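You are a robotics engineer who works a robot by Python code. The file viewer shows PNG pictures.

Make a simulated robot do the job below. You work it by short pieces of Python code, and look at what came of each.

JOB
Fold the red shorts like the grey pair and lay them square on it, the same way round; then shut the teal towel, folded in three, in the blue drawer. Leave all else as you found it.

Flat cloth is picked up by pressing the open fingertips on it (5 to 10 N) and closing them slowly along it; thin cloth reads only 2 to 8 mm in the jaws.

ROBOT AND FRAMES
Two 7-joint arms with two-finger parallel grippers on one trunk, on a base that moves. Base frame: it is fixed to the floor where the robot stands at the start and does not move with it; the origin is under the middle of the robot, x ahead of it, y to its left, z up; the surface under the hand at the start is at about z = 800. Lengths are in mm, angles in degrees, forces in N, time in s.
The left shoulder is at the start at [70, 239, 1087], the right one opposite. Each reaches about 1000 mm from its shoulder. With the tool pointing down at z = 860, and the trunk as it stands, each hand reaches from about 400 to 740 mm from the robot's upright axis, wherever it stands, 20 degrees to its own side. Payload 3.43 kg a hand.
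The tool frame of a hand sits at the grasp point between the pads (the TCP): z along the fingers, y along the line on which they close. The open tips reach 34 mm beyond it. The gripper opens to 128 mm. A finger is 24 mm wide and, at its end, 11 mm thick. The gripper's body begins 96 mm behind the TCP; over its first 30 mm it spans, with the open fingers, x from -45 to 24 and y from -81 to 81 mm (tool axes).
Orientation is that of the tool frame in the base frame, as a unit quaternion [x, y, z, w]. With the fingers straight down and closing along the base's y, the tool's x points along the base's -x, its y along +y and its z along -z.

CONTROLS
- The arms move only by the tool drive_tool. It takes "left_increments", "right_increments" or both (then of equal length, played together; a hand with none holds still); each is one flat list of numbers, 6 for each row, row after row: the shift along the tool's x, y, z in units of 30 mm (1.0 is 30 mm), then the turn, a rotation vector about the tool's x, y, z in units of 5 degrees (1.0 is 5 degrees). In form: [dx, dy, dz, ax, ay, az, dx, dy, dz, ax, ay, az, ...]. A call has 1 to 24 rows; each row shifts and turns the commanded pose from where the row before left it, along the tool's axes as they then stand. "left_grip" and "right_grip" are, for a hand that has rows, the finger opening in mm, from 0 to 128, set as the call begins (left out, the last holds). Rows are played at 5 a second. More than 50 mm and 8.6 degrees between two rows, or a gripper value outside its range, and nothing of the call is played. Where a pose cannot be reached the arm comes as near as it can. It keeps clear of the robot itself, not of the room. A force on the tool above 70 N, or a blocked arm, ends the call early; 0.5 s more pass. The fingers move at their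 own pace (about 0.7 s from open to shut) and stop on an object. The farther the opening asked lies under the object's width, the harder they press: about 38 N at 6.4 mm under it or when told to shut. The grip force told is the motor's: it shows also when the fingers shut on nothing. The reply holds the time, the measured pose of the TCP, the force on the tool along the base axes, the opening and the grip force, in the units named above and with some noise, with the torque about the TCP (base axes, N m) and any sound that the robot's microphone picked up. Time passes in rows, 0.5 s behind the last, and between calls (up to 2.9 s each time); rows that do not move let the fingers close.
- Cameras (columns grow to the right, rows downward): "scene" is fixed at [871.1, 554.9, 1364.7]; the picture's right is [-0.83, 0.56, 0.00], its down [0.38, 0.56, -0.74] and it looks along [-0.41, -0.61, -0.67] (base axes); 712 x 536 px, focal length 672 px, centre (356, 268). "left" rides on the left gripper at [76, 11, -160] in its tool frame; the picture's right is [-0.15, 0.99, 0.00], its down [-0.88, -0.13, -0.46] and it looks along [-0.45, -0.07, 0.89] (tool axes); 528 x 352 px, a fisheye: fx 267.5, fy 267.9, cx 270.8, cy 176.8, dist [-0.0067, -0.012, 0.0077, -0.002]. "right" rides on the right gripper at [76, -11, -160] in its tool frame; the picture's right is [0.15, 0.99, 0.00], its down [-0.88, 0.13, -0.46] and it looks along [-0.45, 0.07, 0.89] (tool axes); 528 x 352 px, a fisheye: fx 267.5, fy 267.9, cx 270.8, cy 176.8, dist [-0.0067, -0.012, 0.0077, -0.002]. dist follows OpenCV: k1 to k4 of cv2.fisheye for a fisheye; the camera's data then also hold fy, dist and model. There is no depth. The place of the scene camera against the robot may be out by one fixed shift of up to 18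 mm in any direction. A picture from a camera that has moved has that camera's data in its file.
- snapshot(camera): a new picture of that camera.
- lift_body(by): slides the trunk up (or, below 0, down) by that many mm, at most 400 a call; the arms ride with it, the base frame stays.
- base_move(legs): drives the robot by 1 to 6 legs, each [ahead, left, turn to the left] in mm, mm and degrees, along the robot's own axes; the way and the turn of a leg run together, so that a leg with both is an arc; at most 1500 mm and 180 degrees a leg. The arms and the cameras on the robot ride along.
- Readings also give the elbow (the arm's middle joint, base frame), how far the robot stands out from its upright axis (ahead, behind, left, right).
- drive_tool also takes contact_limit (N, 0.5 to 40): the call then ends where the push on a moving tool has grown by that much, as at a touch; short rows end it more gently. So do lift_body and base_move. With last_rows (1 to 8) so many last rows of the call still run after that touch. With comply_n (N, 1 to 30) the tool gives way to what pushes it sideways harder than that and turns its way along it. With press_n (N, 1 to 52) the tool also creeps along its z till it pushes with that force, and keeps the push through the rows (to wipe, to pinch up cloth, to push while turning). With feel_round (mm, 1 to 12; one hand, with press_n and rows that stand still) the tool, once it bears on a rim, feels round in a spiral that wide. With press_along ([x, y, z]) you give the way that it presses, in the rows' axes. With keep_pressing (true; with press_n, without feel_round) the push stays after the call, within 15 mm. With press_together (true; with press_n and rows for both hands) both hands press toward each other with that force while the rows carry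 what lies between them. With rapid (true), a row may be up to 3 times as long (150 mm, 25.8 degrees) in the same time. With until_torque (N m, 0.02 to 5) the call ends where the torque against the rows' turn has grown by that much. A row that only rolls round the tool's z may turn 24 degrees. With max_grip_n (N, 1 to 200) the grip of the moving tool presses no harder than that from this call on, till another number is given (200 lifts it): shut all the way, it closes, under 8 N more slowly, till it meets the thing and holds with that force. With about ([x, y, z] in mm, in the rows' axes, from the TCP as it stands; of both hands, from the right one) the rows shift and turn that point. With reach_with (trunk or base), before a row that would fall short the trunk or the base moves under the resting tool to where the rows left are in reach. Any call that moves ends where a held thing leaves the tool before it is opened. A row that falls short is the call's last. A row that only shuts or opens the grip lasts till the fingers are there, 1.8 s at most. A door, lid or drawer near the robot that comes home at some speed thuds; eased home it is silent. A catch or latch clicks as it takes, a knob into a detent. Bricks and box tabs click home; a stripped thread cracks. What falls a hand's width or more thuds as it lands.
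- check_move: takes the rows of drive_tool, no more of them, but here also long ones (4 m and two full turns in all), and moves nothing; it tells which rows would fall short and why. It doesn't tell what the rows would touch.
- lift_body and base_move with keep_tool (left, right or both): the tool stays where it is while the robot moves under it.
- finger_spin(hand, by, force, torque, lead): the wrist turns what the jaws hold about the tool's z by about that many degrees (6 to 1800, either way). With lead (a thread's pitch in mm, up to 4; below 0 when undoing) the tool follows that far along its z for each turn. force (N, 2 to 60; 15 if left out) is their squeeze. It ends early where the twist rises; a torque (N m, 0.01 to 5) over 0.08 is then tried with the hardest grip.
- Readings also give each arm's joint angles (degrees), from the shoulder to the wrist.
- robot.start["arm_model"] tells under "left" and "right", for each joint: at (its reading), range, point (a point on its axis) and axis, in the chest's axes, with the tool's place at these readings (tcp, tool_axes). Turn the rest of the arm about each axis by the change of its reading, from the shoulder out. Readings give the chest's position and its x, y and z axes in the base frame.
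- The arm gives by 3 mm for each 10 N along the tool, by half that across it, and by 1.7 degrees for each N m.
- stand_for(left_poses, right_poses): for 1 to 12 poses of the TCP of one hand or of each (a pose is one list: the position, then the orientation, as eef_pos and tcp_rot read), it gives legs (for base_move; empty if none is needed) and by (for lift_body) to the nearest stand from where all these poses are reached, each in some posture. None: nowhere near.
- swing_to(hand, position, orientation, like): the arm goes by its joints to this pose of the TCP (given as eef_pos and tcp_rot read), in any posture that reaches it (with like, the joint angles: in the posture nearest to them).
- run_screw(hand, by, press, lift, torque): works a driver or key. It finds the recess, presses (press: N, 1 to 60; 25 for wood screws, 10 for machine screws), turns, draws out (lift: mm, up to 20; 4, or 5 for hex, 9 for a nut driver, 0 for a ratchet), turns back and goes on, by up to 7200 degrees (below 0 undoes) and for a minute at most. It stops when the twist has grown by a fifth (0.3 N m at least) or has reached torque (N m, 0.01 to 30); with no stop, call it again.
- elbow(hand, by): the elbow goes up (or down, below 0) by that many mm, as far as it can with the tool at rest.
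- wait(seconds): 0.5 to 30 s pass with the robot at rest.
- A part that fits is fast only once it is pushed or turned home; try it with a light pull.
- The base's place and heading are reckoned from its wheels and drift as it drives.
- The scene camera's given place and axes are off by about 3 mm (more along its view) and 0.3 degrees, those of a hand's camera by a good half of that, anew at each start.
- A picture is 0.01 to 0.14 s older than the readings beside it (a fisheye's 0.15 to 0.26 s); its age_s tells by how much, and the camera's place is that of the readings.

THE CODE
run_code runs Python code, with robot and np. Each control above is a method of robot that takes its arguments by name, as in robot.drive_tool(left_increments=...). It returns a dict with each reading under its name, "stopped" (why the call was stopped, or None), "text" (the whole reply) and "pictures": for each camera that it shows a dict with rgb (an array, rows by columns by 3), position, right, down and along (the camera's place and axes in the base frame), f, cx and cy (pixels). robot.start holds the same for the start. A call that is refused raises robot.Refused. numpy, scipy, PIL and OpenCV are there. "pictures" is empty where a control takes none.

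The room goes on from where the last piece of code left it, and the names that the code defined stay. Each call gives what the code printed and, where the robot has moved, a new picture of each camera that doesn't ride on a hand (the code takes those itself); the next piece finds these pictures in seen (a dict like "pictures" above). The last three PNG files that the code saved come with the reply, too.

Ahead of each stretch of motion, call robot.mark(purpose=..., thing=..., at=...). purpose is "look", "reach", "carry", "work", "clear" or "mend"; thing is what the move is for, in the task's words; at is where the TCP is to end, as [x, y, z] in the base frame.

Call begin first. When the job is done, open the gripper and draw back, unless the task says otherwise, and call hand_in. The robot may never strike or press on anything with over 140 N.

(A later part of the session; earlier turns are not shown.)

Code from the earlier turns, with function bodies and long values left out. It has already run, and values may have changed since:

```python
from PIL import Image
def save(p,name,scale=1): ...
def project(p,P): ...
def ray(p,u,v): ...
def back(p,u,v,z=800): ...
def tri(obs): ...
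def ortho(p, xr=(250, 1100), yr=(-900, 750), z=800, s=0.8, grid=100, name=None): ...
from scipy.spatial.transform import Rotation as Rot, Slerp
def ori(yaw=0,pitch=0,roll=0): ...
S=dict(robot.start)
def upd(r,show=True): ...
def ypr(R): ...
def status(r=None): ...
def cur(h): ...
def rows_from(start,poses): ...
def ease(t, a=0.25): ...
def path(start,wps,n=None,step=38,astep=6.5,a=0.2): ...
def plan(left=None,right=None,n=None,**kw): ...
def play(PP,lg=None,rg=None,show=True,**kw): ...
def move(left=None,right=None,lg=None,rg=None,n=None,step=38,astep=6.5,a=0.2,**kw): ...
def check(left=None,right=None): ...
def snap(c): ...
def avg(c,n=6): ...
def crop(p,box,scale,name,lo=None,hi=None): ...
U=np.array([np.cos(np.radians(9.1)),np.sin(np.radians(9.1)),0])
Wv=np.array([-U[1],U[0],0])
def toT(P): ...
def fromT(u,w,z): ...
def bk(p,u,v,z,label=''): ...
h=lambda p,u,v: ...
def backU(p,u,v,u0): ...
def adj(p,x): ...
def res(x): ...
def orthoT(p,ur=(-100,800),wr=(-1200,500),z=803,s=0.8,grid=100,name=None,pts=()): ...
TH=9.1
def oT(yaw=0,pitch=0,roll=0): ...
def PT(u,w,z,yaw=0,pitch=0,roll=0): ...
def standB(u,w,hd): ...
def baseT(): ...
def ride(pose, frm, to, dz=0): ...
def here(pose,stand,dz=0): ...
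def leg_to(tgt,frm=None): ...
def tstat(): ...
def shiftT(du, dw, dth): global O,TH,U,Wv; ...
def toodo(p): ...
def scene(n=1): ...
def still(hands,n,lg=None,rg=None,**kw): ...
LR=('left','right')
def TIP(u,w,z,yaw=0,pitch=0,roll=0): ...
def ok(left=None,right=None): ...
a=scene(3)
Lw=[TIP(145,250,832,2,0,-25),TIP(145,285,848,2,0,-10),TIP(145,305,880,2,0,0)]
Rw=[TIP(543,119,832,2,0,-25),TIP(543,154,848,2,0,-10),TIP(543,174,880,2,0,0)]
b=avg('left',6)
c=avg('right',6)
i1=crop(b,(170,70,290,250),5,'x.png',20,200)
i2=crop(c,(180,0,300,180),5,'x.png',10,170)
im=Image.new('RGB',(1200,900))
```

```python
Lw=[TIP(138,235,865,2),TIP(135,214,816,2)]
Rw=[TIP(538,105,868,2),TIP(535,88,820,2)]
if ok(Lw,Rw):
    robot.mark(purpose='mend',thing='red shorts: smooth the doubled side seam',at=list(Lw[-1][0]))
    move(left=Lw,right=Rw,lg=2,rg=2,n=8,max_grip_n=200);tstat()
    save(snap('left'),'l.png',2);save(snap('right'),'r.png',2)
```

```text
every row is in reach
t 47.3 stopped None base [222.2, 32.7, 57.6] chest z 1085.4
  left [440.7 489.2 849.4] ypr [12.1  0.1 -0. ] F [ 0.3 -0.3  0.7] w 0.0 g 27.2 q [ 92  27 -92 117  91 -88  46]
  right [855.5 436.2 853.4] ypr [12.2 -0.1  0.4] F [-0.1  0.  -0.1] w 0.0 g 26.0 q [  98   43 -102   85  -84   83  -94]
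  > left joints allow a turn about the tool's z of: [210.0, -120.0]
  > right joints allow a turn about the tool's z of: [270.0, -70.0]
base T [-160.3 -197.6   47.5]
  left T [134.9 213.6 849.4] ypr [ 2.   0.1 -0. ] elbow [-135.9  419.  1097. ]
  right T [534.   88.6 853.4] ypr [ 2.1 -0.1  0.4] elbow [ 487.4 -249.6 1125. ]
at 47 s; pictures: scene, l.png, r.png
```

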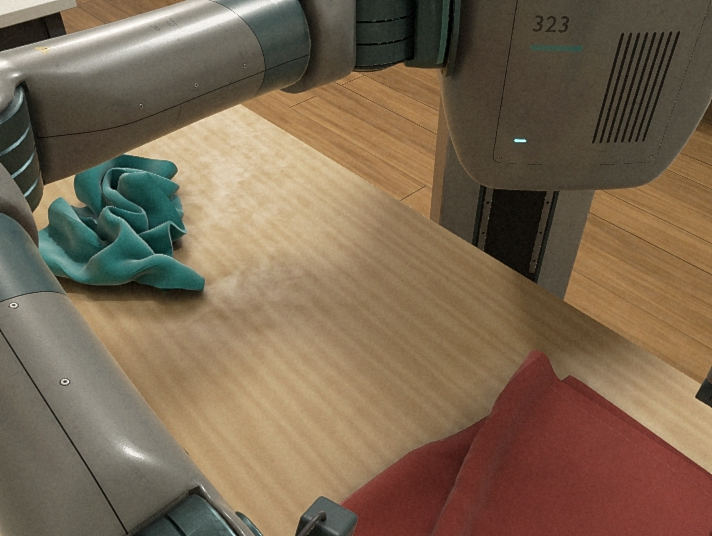

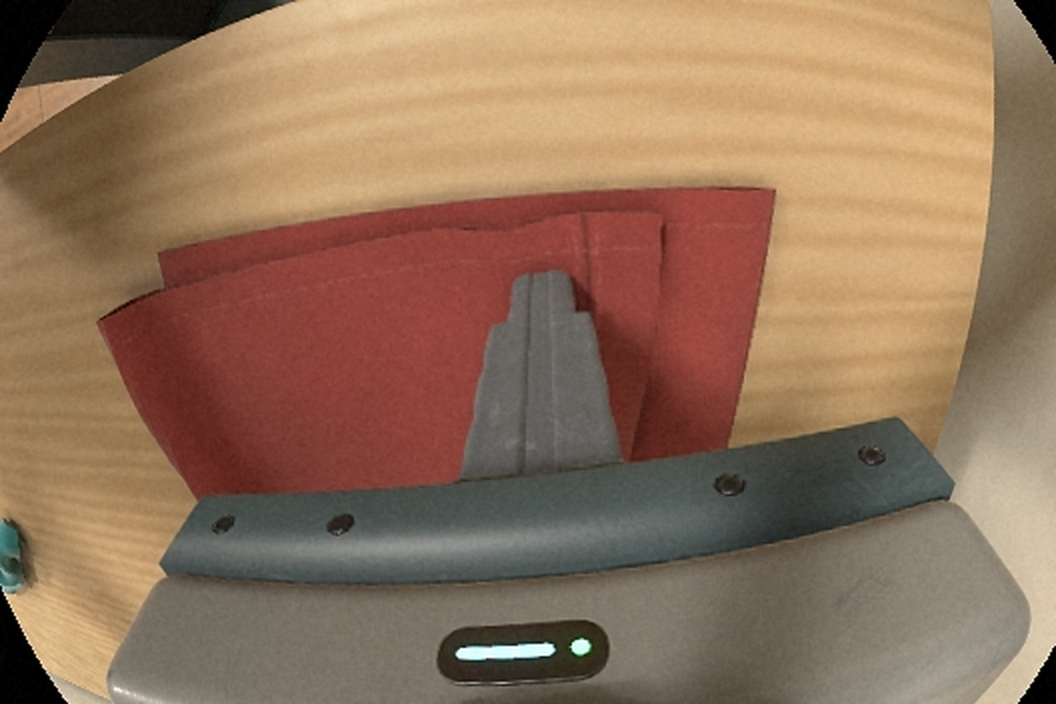

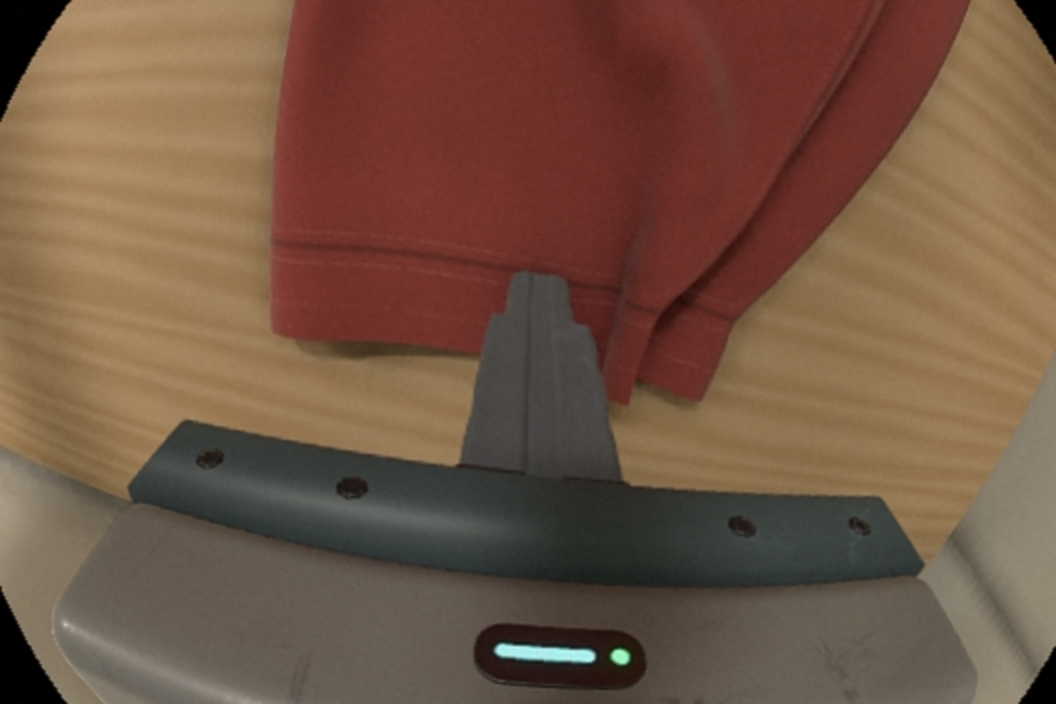

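```python
move(left=[TIP(135,214,806.5,2)],right=[TIP(535,140,818,2)],n=6);tstat()
save(snap('left'),'l.png',2);save(snap('right'),'r.png',2)
```

```text
t 48.9 stopped None base [222.2, 32.7, 57.6] chest z 1085.4
  left [440.7 489.2 841. ] ypr [12.1  0.1 -0. ] F [ 0.5 -0.2  0.5] w 0.0 g 27.5 q [ 91  27 -92 117  90 -88  46]
  right [847.8 487.5 851.9] ypr [11.7  0.1 -0. ] F [0.1 0.  0. ] w 0.0 g 26.7 q [  97   36 -101   76  -83   84  -95]
  > left joints allow a turn about the tool's z of: [210.0, -120.0]
  > right joints allow a turn about the tool's z of: [270.0, -70.0]
base T [-160.3 -197.6   47.5]
  left T [134.9 213.6 841. ] ypr [ 2.   0.1 -0. ] elbow [-135.   418.9 1091. ]
  right T [535.4 140.5 851.9] ypr [ 1.6  0.1 -0. ] elbow [ 476.9 -194.9 1122. ]
at 49 s; pictures: scene, l.png, r.png
```

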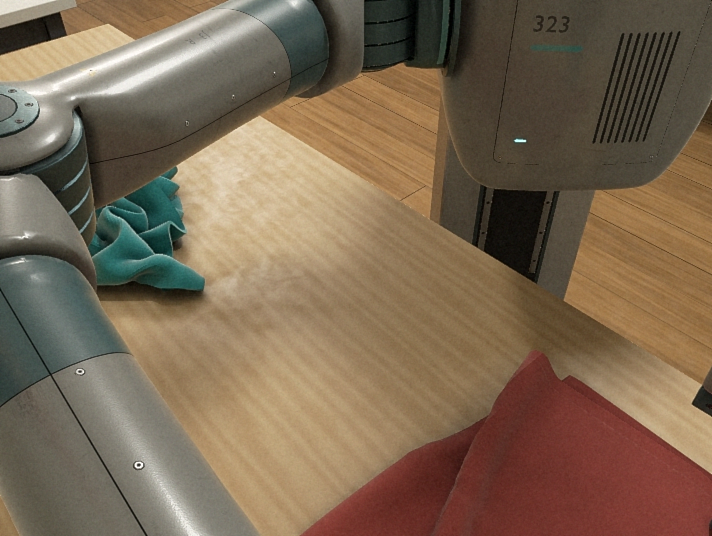

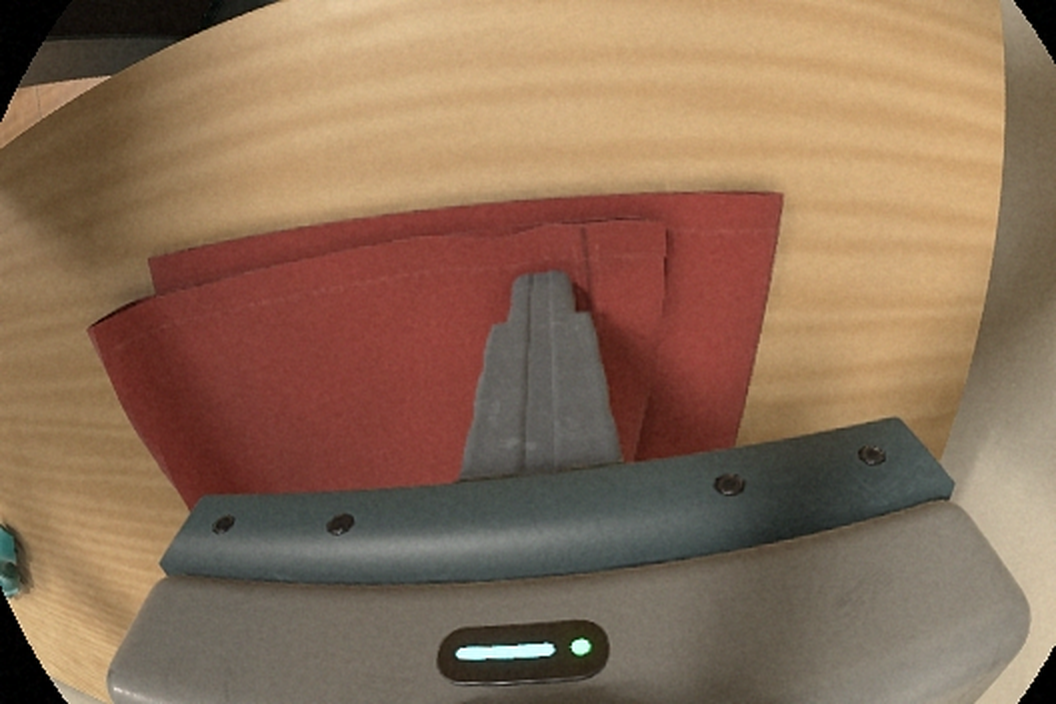

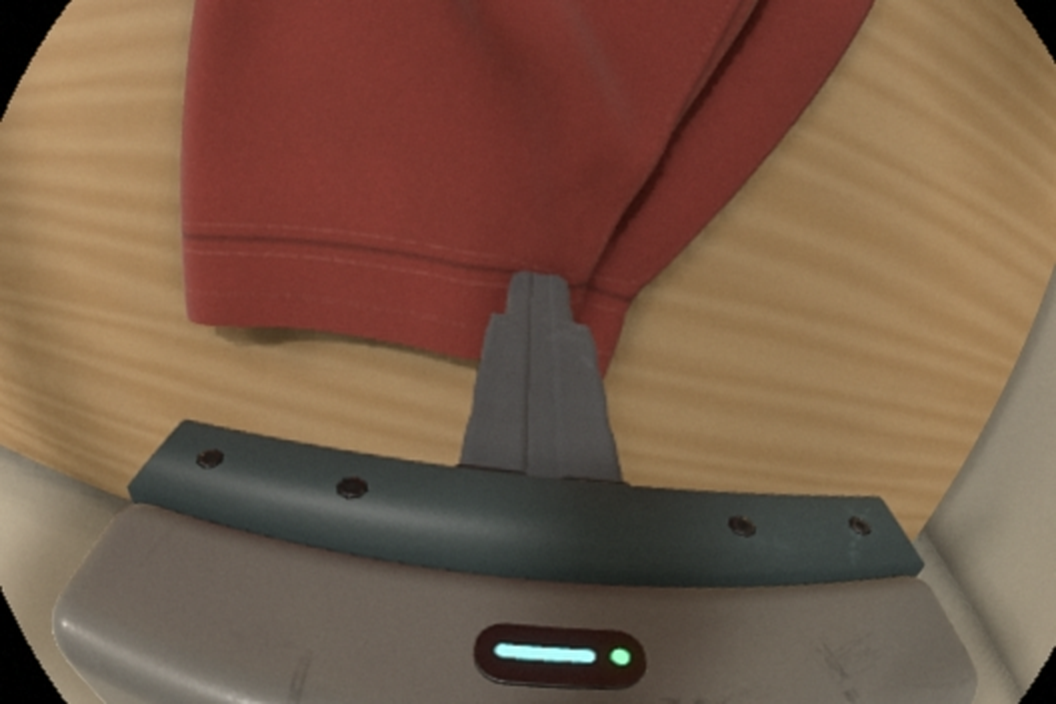

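```python
def stroke(left=None,right=None,n=6,pre=2,force=2.5,**kw):
    args={}
    for h_,d in(('left',left),('right',right)):
        if d is None: continue
        p,R=cur(h_); v=R.inv().apply(d[0]*U+d[1]*Wv)/30
        fr=np.diff(np.r_[0,ease(np.arange(1,n+1)/n,0.25)])
        rows=[0.0]*(6*pre)
        for f in fr: rows+=[float(v[0]*f),float(v[1]*f),float(v[2]*f),0.,0.,0.]
        args[h_+'_increments']=rows
    return upd(robot.drive_tool(**args,press_n=force,**kw))
stroke(left=(-3,42),pre=3,force=2.5);tstat()
save(snap('left'),'l.png',2);save(snap('right'),'r.png',2)
```

```text
t 51.2 stopped None base [222.2, 32.7, 57.6] chest z 1085.4
  left [430.5 530.  839.3] ypr [12.1  0.1 -0.1] F [ 1.1 -2.2  2.2] w 0.0 g 26.9 q [ 91  30 -92 114  90 -88  39]
  right [847.7 487.2 852. ] ypr [11.7  0.2 -0. ] F [-0.1 -0.4  0.3] w 0.0 g 25.7 q [  97   36 -101   76  -83   84  -95]
  > left joints allow a turn about the tool's z of: [210.0, -130.0]
base T [-160.3 -197.6   47.5]
  left T [132.  255.5 839.3] ypr [ 2.   0.1 -0.1] elbow [-161.8  427.7 1089. ]
  right T [535.3 140.2 852. ] ypr [ 1.6  0.2 -0. ] elbow [ 476.7 -195.9 1122. ]
at 51 s; pictures: scene, l.png, r.png
```

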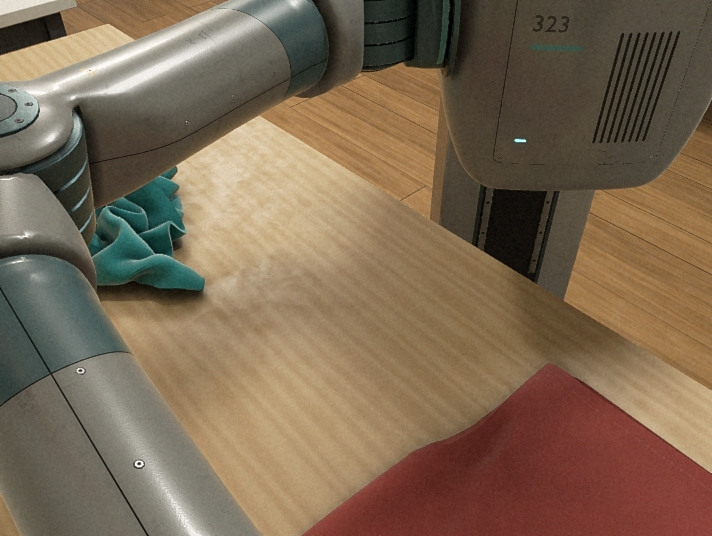

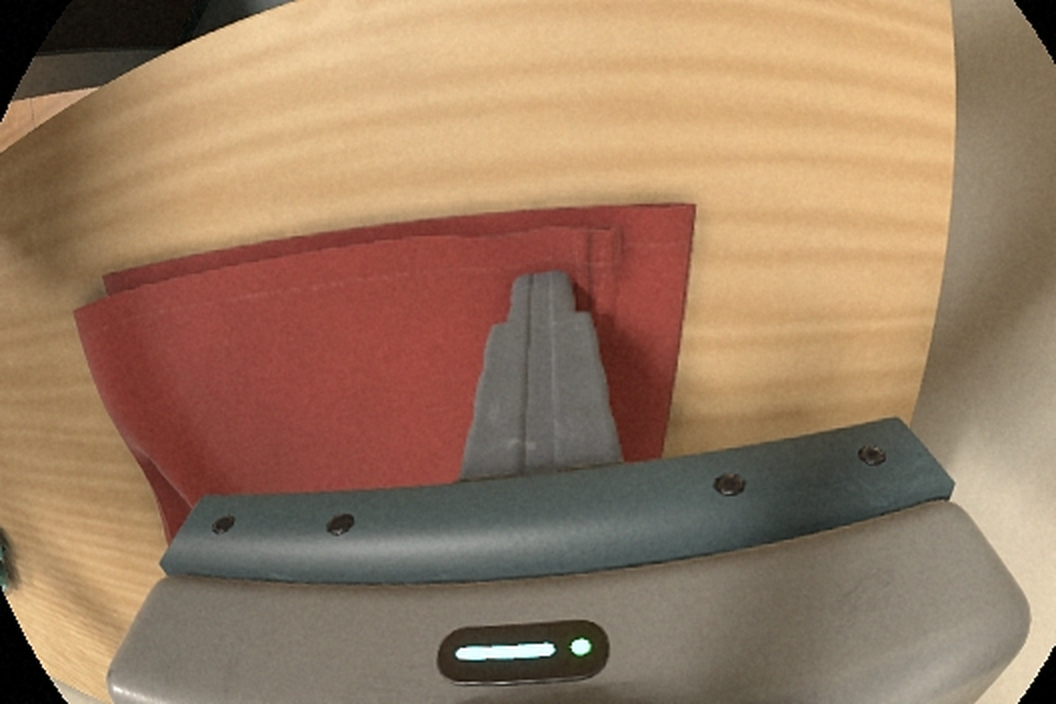

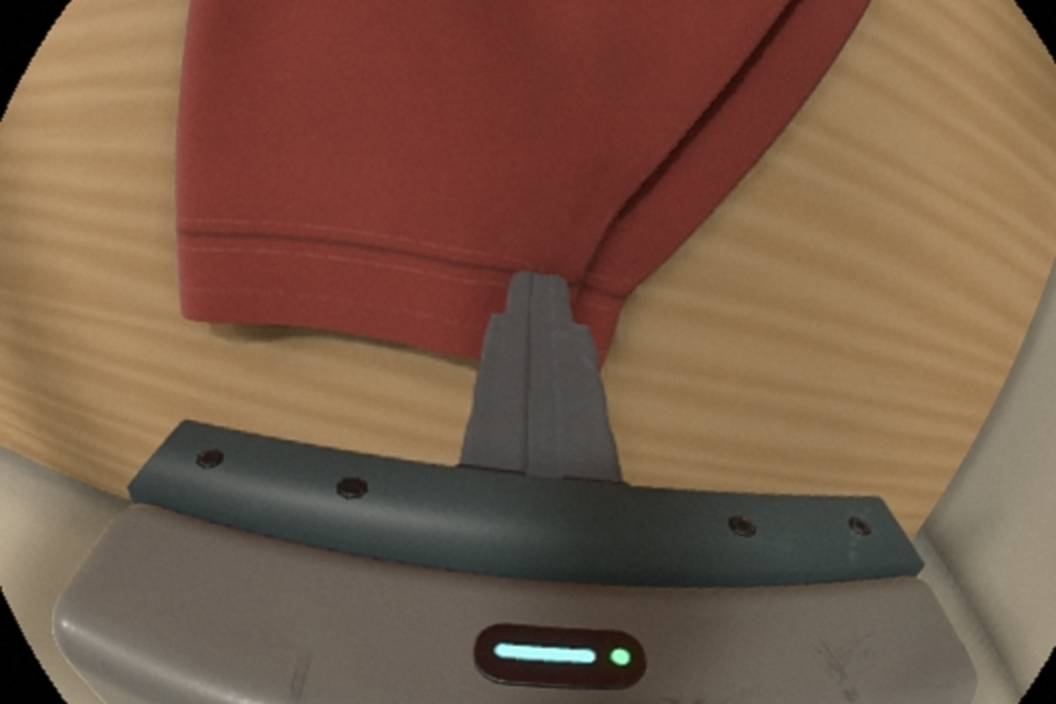

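```python
a=scene(3);b=avg('left',4);c=avg('right',4)
orthoT(b,(50,300),(-100,350),z=808,s=2.6,grid=50,name='b.png');orthoT(c,(380,620),(-100,350),z=810,s=2.6,grid=50,name='c.png');orthoT(a,(50,450),(-100,350),z=810,s=2,grid=50,name='a.png')
```

```text
at 51 s; pictures: b.png, c.png, a.png
```

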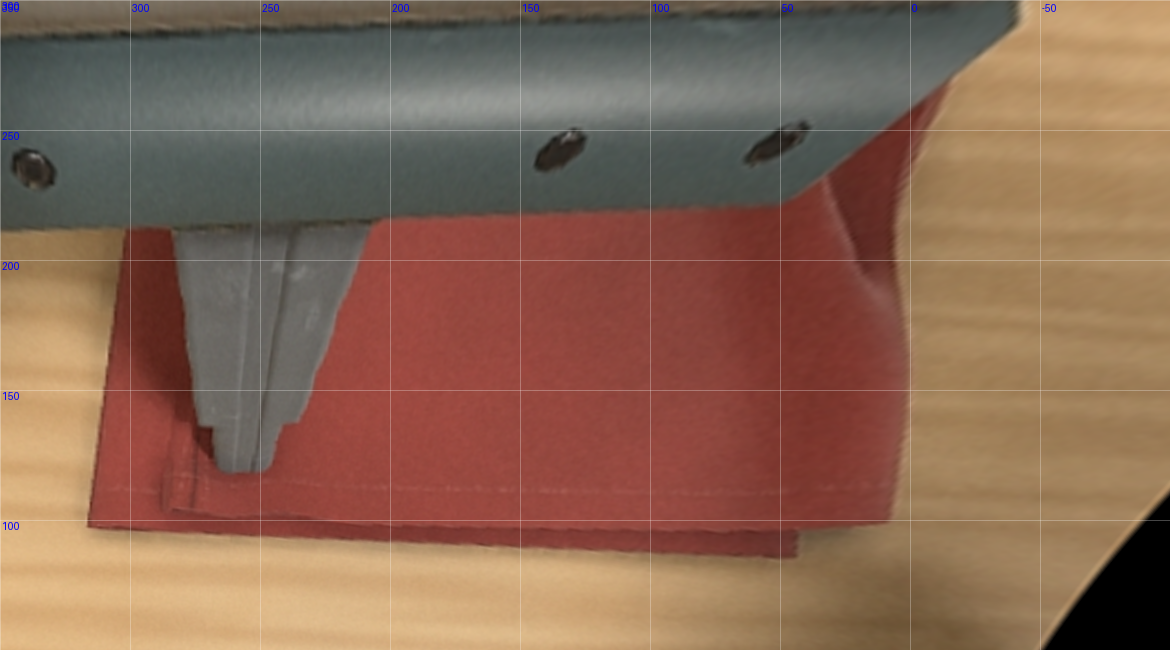

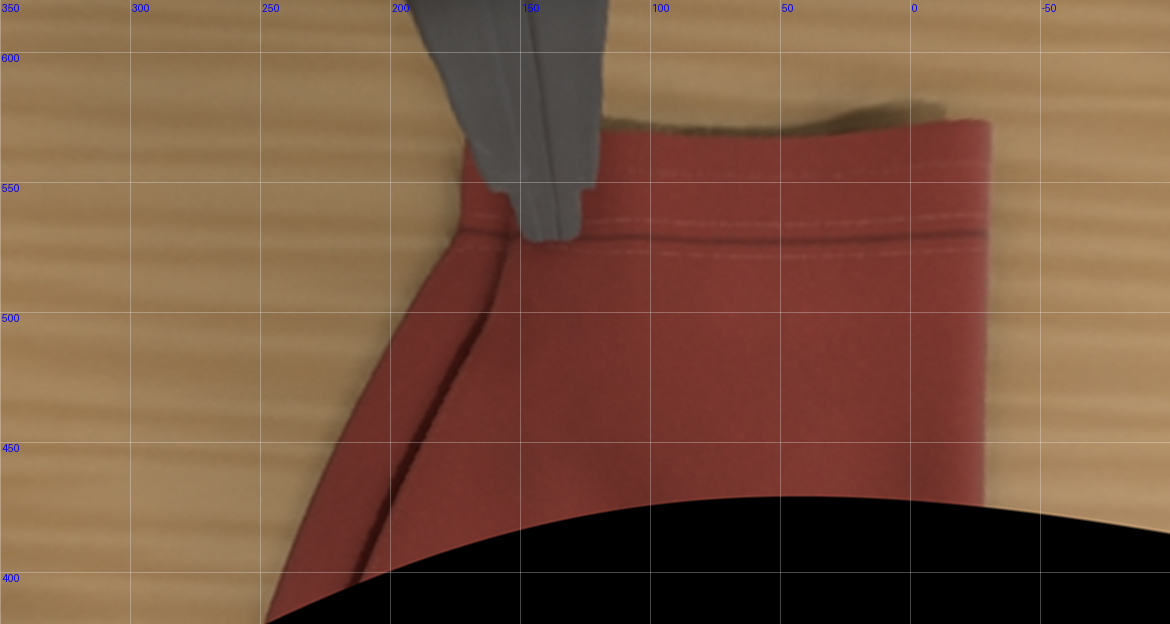

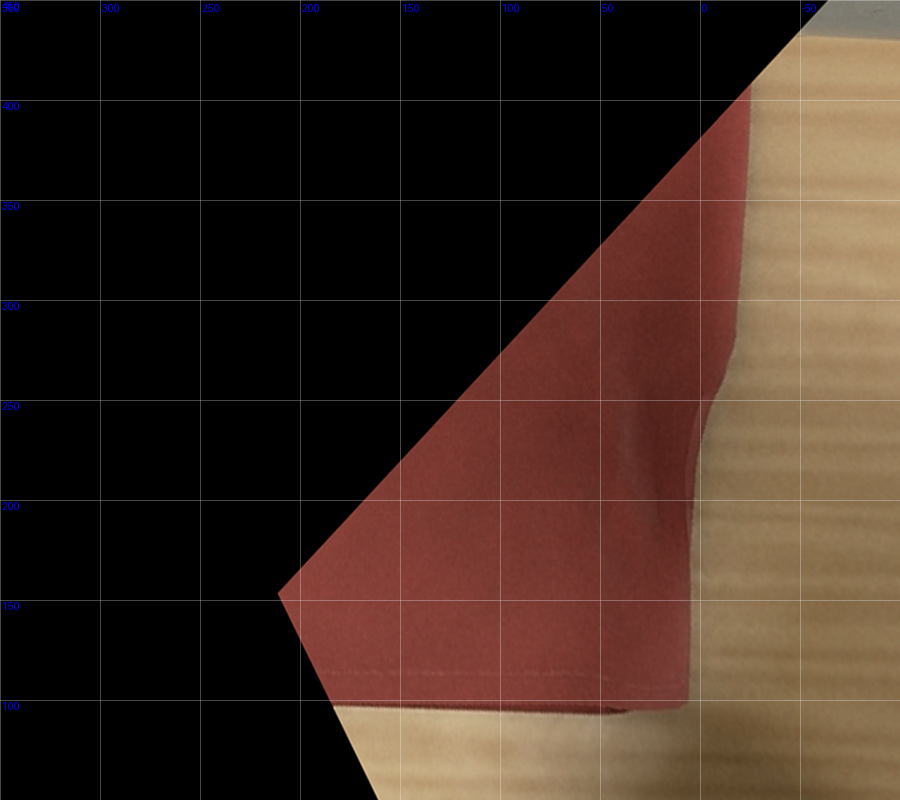

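```python
still(('right',),5,press_n=2.5)
stroke(left=(-5,38),right=(0,19),pre=1,force=2.5);tstat()
a=scene(3);b=avg('left',4);c=avg('right',4)
orthoT(b,(50,300),(-100,350),z=808,s=2.6,grid=50,name='b.png');orthoT(c,(380,620),(-100,350),z=810,s=2.6,grid=50,name='c.png');orthoT(a,(50,450),(-100,350),z=810,s=2,grid=50,name='a.png')
```

```text
t 52.6 stopped None base [222.2, 32.7, 57.6] chest z 1085.4
  left [430.5 530.  839.2] ypr [12.   0.1 -0.1] F [ 0.6 -2.4  2.3] w 0.0 g 27.1 q [ 91  30 -92 114  90 -88  39]
  right [847.6 487.2 846.6] ypr [11.7  0.2 -0. ] F [ 0.1 -0.2  0.1] w 0.0 g 26.1 q [  96   36 -101   76  -84   84  -95]
  > right joints allow a turn about the tool's z of: [270.0, -70.0]
t 54.6 stopped None base [222.2, 32.7, 57.6] chest z 1085.4
  left [418.6 566.3 839.3] ypr [12.   0.2 -0.1] F [ 1.7 -2.3  2.7] w 0.0 g 27.2 q [ 90  33 -92 111  90 -88  32]
  right [843.9 506.3 840.9] ypr [11.7  0.1 -0. ] F [-1.2 -1.8  2. ] w 0.0 g 26.4 q [  95   33 -101   72  -83   83  -96]
  > left joints allow a turn about the tool's z of: [200.0, -140.0]
  > right joints allow a turn about the tool's z of: [270.0, -70.0]
base T [-160.3 -197.6   47.5]
  left T [126.7 293.3 839.3] ypr [ 1.9  0.2 -0.1] elbow [-184.1  433.6 1088. ]
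  right T [534.9 159.7 840.9] ypr [ 1.6  0.1 -0. ] elbow [ 470.4 -174.5 1114. ]
at 55 s; pictures: scene, b.png, c.png, a.png
```

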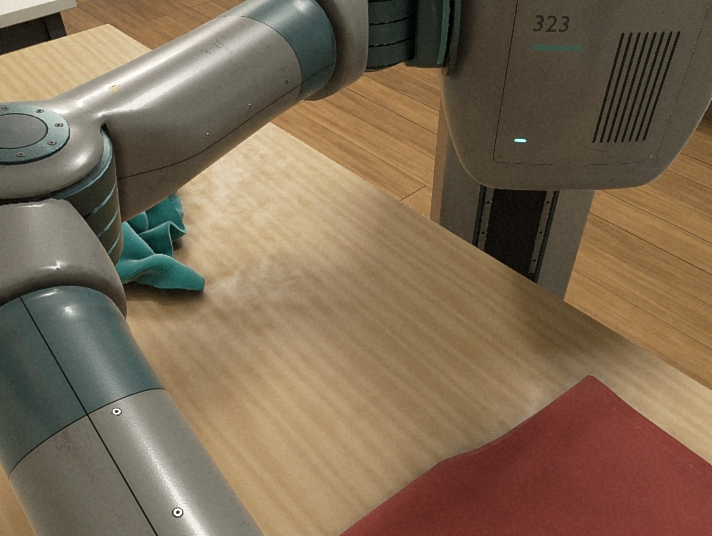

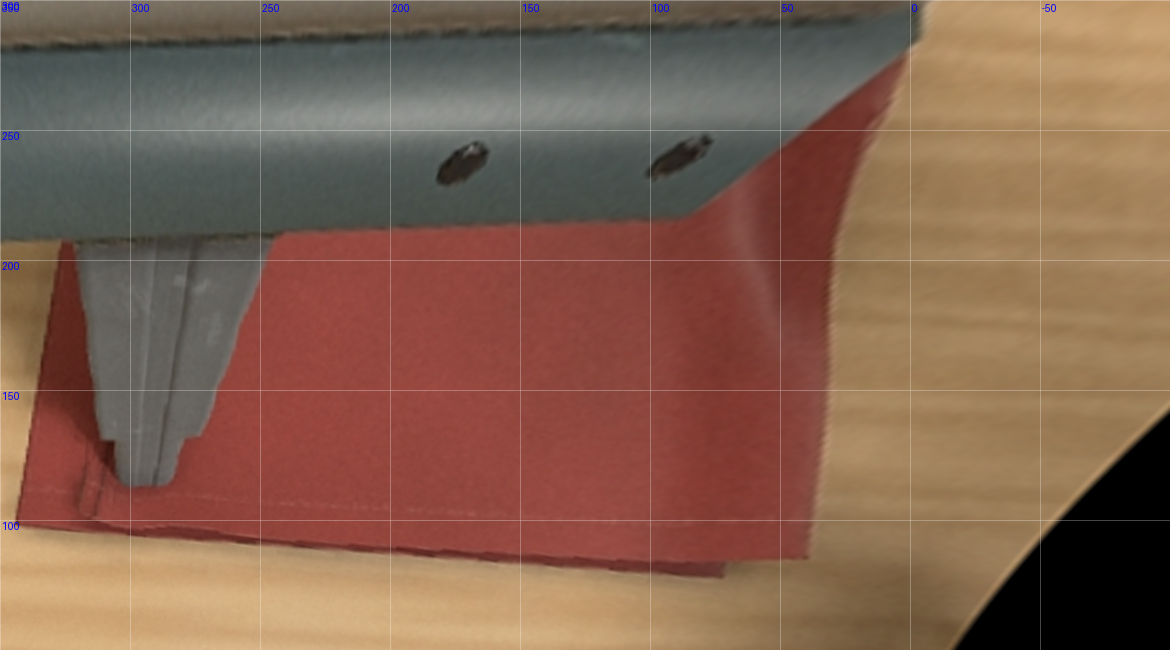

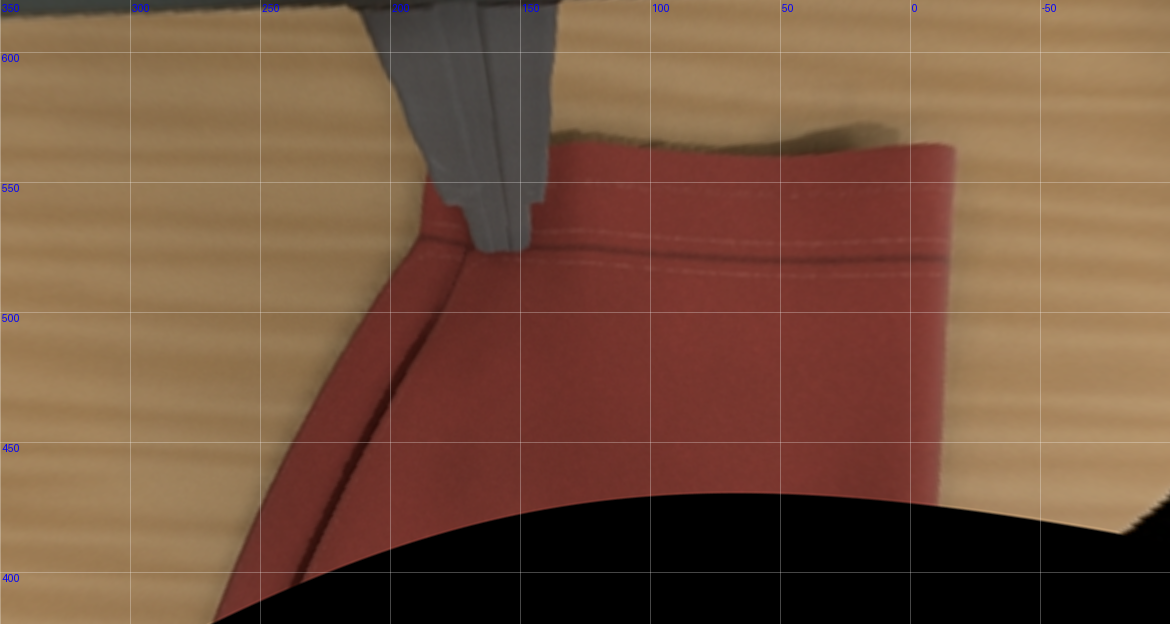

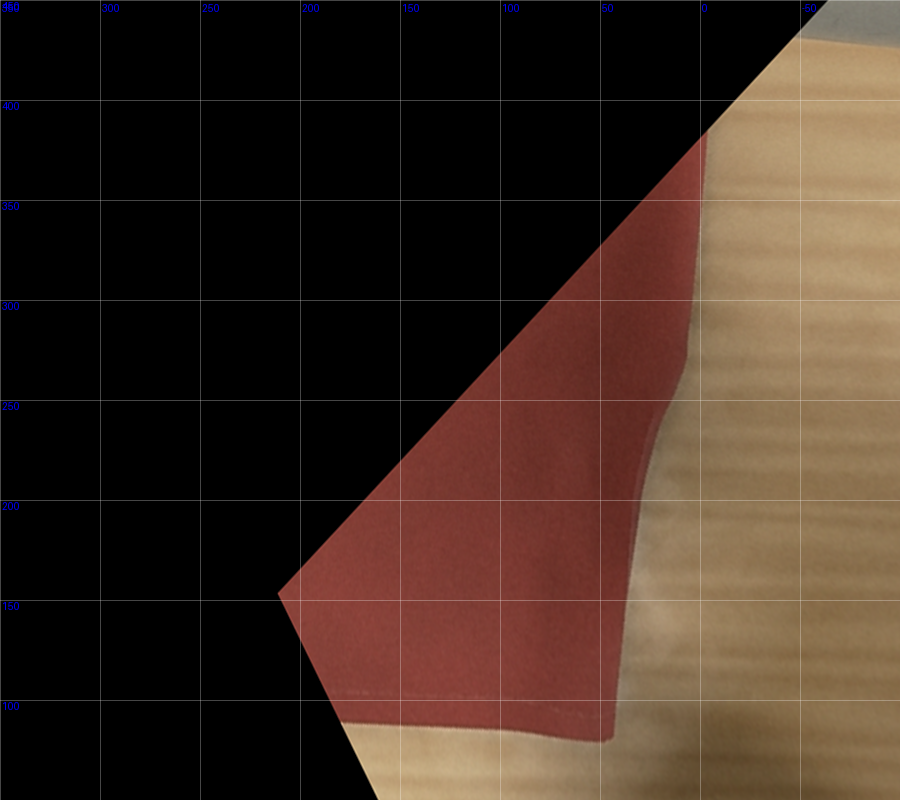

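```python
def CF(o,ang):
    # cloth frame: origin (u,w), a-axis at ang degrees in table axes
    def f(a,b,z,tilt=0,swing=0,yaw=-90):
        c,s=np.cos(np.radians(ang)),np.sin(np.radians(ang))
        R=Rot.from_euler('z',TH+ang,degrees=True)*Rot.from_euler('y',-swing,degrees=True)*ori(yaw,tilt)
        tip=fromT(o[0]+a*c-b*s,o[1]+a*s+b*c,z)
        return (tip-R.apply([0,0,34]),R)
    return f
Cw=CF((561,-15),-4.2)      # origin: waist corner at the centre fold
Cg=CF((324,-995),-82.4)    # origin: grey's corner of both folds
B1=standB(-140,-60,12)
def trial(B2,tl=8,tr=-16,lift=280):
    seq=[(Cw,-40,920,0,B1,0),(Cw,-40,806,0,B1,0),(Cw,-120,1030,0,B1,0),(Cg,-240,1310,0,B2,-lift),(Cg,-230,1230,0,B2,-lift),(Cg,0,1040,10,B2,-lift),(Cg,120,970,20,B2,-lift),(Cg,0,1030,15,B2,-lift),(Cg,-198,845,28,B2,-lift)]
    L=[here(C(a,160,z,tl,sw),B,dz) for C,a,z,sw,B,dz in seq]; R=[here(C(a,40,z,tr,sw),B,dz) for C,a,z,sw,B,dz in seq]
    L[0:0]=[TIP(127,293,920,2)];R[0:0]=[TIP(535,160,920,2)]
    check(L,R)
for B in [(-150,-720,-25),(-150,-660,-35)]:
    print(B);trial(standB(*B))
```

```text
(-150, -720, -25)
every row is in reach
(-150, -660, -35)
every row is in reach
at 55 s; pictures: scene
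```

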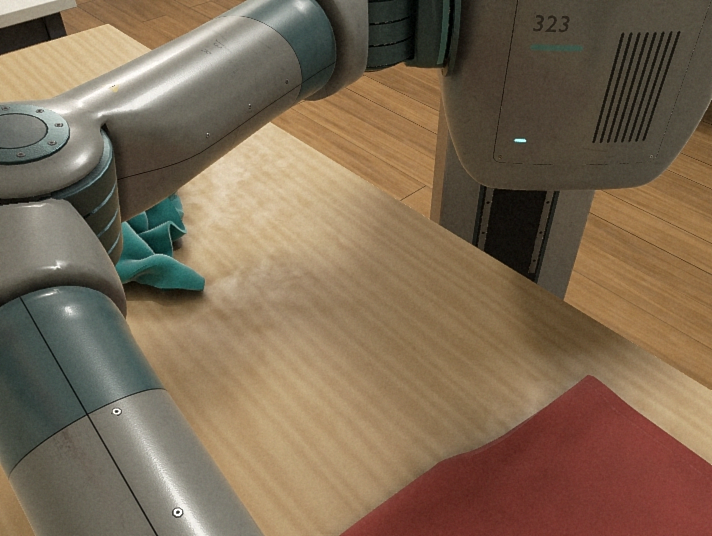

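```python
for tl,tr in[(0,0),(5,-5),(8,-8),(10,-10)]:
    print(tl,tr);trial(standB(-150,-700,-28),tl,tr)
```

```text
0 0
left hand would fall short: row 2, 3, 4 (row 2: the arm would meet the other arm; short by 18.0 mm and 7.0 degrees; another posture of the arm reaches the last pose; with reach_with the robot looks for a place from which the rows are in reach)
right hand would fall short: row 2, 3 (row 2: the arm would meet the other arm; short by 10.0 mm and 3.0 degrees; another posture of the arm reaches the last pose; with reach_with the robot looks for a place from which the rows are in reach)
5 -5
every row is in reach
8 -8
every row is in reach
10 -10
every row is in reach
at 55 s; pictures: scene
```

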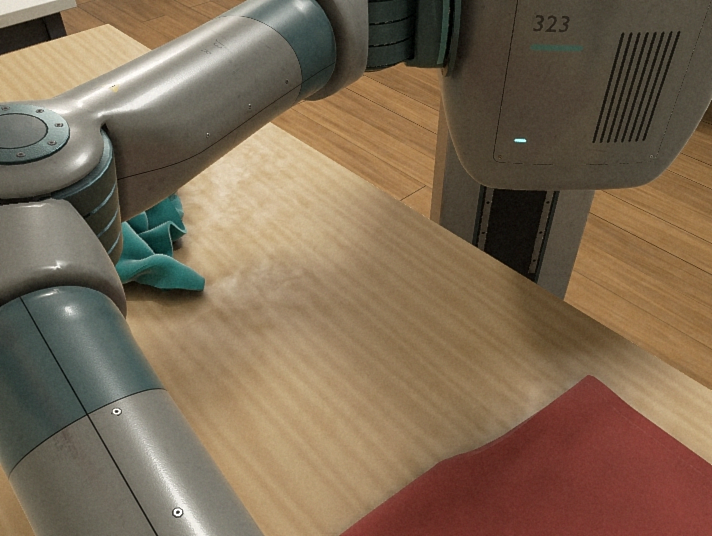

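```python
Lp=here(Cw(-40,160,930,9),B1);Rp=here(Cw(-40,40,930,-9),B1)
Lw=[TIP(135,293,860,-3),Lp];Rw=[TIP(530,160,860,-3),Rp]
if ok(Lw,Rw):
    robot.mark(purpose='reach',thing='red shorts, waistband',at=list(Cw(-40,160,930,9)[0]))
    PP=plan(Lw,Rw)
    move(left=Lw,right=Rw,lg=56,rg=56) if False else None
    play({k:v[:2] for k,v in PP.items()},show=False) if False else None
    print(len(PP['left']),[np.round(toT(p[0])) for p in PP['left'][:4]])
```

```text
every row is in reach
13 [array([128., 293., 847.]), array([130., 293., 872.]), array([136., 293., 897.]), array([145., 294., 911.])]
at 55 s; pictures: scene
```

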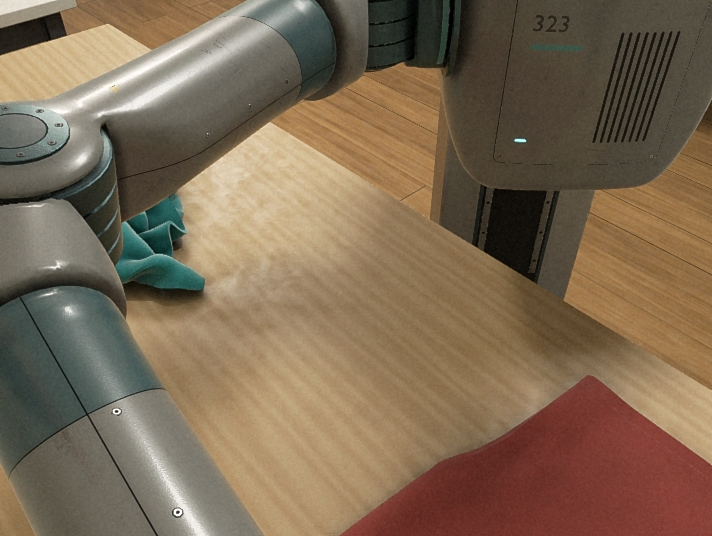

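```python
move(left=Lw,right=Rw);tstat()
r=upd(robot.base_move(legs=[leg_to(B1)]));tstat()
a=scene(3);b=avg('left',4);c=avg('right',4)
orthoT(b,(250,750),(-150,450),z=808,s=1.8,grid=50,name='b.png');orthoT(c,(250,750),(-150,450),z=808,s=1.8,grid=50,name='c.png');save(c,'r.png',2)
```

```text
t 58.5 stopped None base [222.2, 32.7, 57.6] chest z 1086.8
  left [541.5 663.8 962. ] ypr [-48.3   8.9  -0.2] F [ 0.4 -0.4 -1. ] w 0.0 g 27.1 q [ 96  20 -82  72  99 -96 -52]
  right [628.1 564.1 961.9] ypr [-48.3  -9.    0.2] F [ 0.  -0.3 -0.7] w 0.0 g 26.1 q [106  22 -98  86 -74  80 -12]
  > left joints allow a turn about the tool's z of: [120.0, -230.0]
  > right joints allow a turn about the tool's z of: [210.0, -160.0]
base T [-160.3 -197.6   47.5]
  left T [264.8 367.8 962. ] ypr [-58.4   8.9  -0.2] elbow [ -89.4  395.5 1131. ]
  right T [332.5 254.4 961.9] ypr [-58.4  -9.    0.2] elbow [ 429.  -110.2 1194. ]
t 60.7 stopped None base [220.1, 169.7, 19.8] chest z 1086.9
  left [852.6 484.5 962.9] ypr [-85.4   8.8  -0.1] F [ 0.3 -0.4 -0.9] w 0.0 g 27.6 q [ 96  20 -82  72  99 -96 -52]
  right [861.6 352.6 963.1] ypr [-85.3  -9.1   0.2] F [ 0.1 -0.7 -0.5] w 0.0 g 25.6 q [106  22 -98  86 -74  80 -12]
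base T [-138.3  -62.3    9.7]
  left T [539.6 136.7 962.9] ypr [-95.5   8.8  -0.1] elbow [ 274.2  372.4 1132. ]
  right T [525.3   5.3 963.1] ypr [-95.4  -9.1   0.2] elbow [ 384.3 -344.  1194. ]
at 61 s; pictures: scene, b.png, c.png, r.png
```

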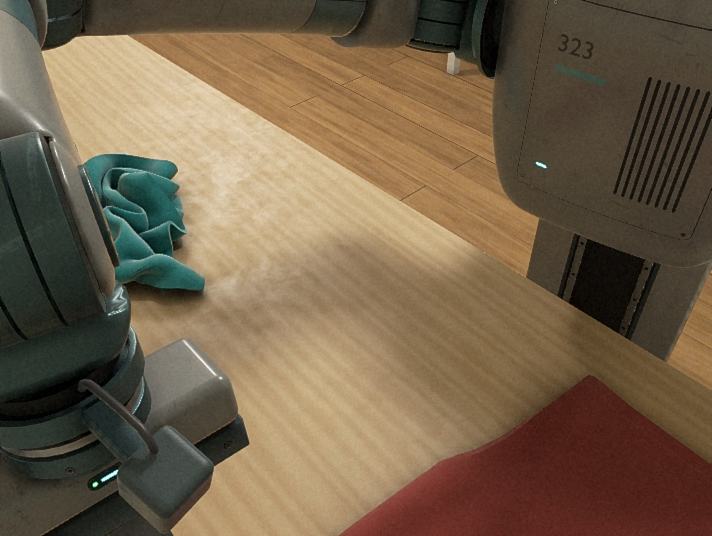

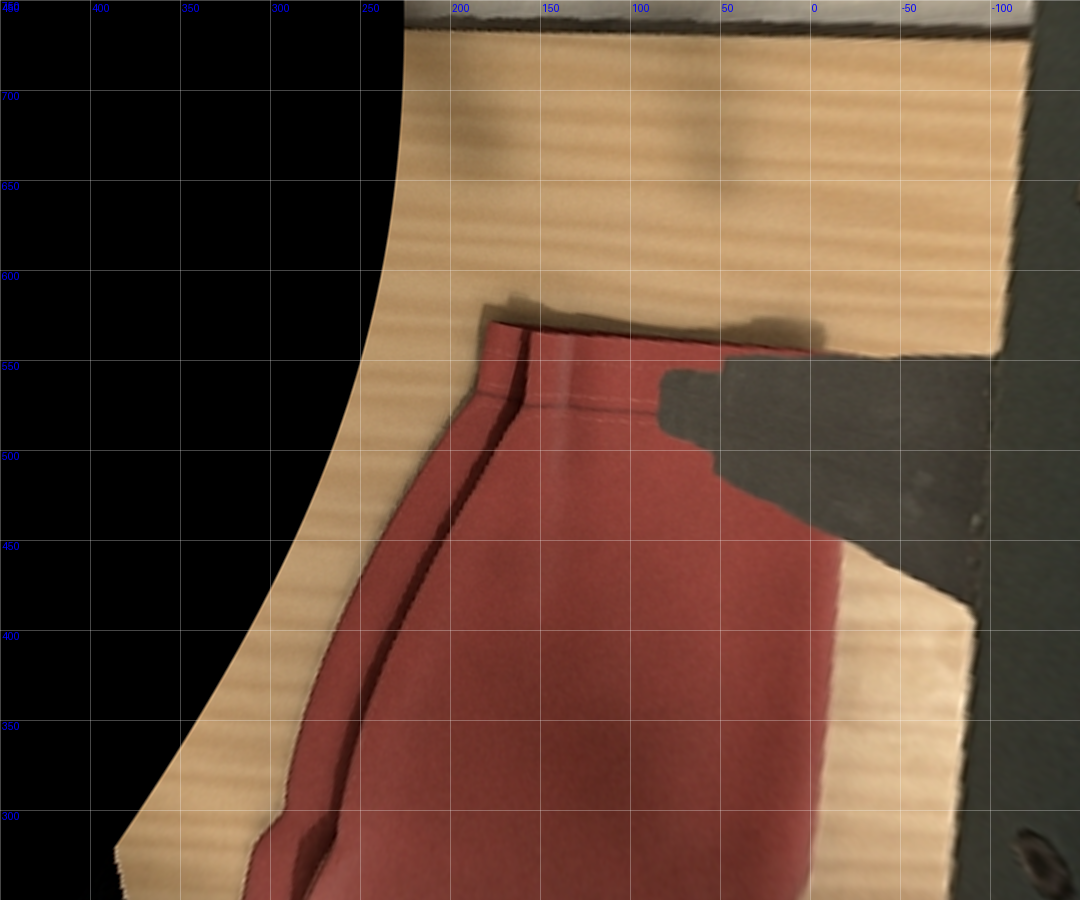

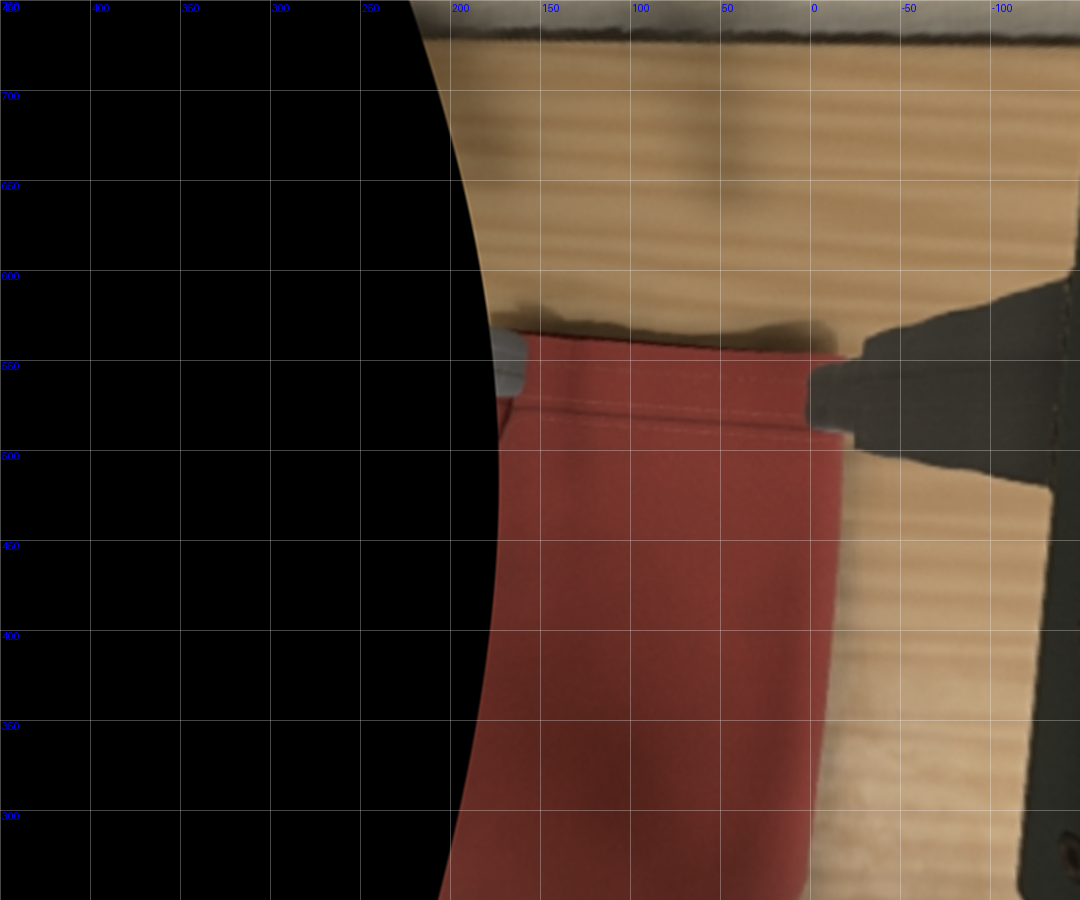

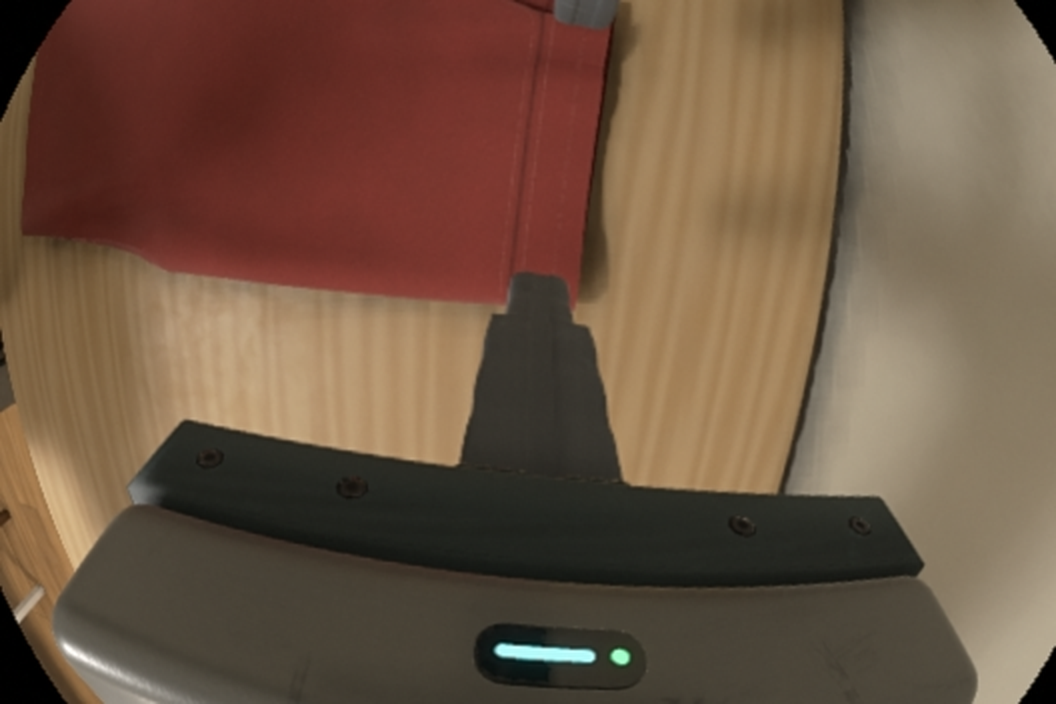

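```python
Cw=CF((552,-21),-5.0)
Lw=[Cw(-43,160,817,9)];Rw=[Cw(-43,40,817,-9)]
if ok(Lw,Rw):
    robot.mark(purpose='reach',thing='red shorts, waistband',at=list(Lw[0][0]))
    move(left=Lw,right=Rw,lg=58,rg=58,n=6)
    still(LR,7,press_n=10,keep_pressing=True);tstat()
    save(snap('left'),'l.png',2);save(snap('right'),'r.png',2)
```

```text
every row is in reach
t 62.3 stopped None base [220.1, 169.9, 19.8] chest z 1087.0
  left [835.5 493.  850.1] ypr [-84.8   8.9  -0.2] F [ 0.8 -0.5  0. ] w 57.8 g 0.0 q [ 87  24 -85  79  93 -88 -50]
  right [846.7 363.2 850.3] ypr [-84.8  -8.9  -0. ] F [ 0.1  0.  -0.2] w 58.2 g 0.1 q [  97   22 -101   90  -82   72   -8]
  > left joints allow a turn about the tool's z of: [120.0, -220.0]
  > right joints allow a turn about the tool's z of: [200.0, -160.0]
t 63.8 stopped None base [220.1, 169.9, 19.8] chest z 1087.1
  left [835.2 491.2 840.1] ypr [-84.8   8.6   0.3] F [-0.1  2.3 10.2] w 57.8 g 0.1 q [ 86  23 -85  79  92 -87 -49]
  right [847.2 364.8 839. ] ypr [-84.8  -8.8   0.1] F [-0.6 -3.1 10.2] w 58.0 g 0.1 q [  96   21 -102   89  -83   72   -9]
  > left joints allow a turn about the tool's z of: [120.0, -220.0]
  > right joints allow a turn about the tool's z of: [180.0, -160.0]
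base T [-138.3  -62.1    9.7]
  left T [523.7 146.3 840.1] ypr [-94.9   8.6   0.3] elbow [ 263.5  397.7 1062. ]
  right T [513.3  19.8 839. ] ypr [-94.9  -8.8   0.1] elbow [ 397.4 -333.2 1125. ]
at 64 s; pictures: scene, l.png, r.png
```

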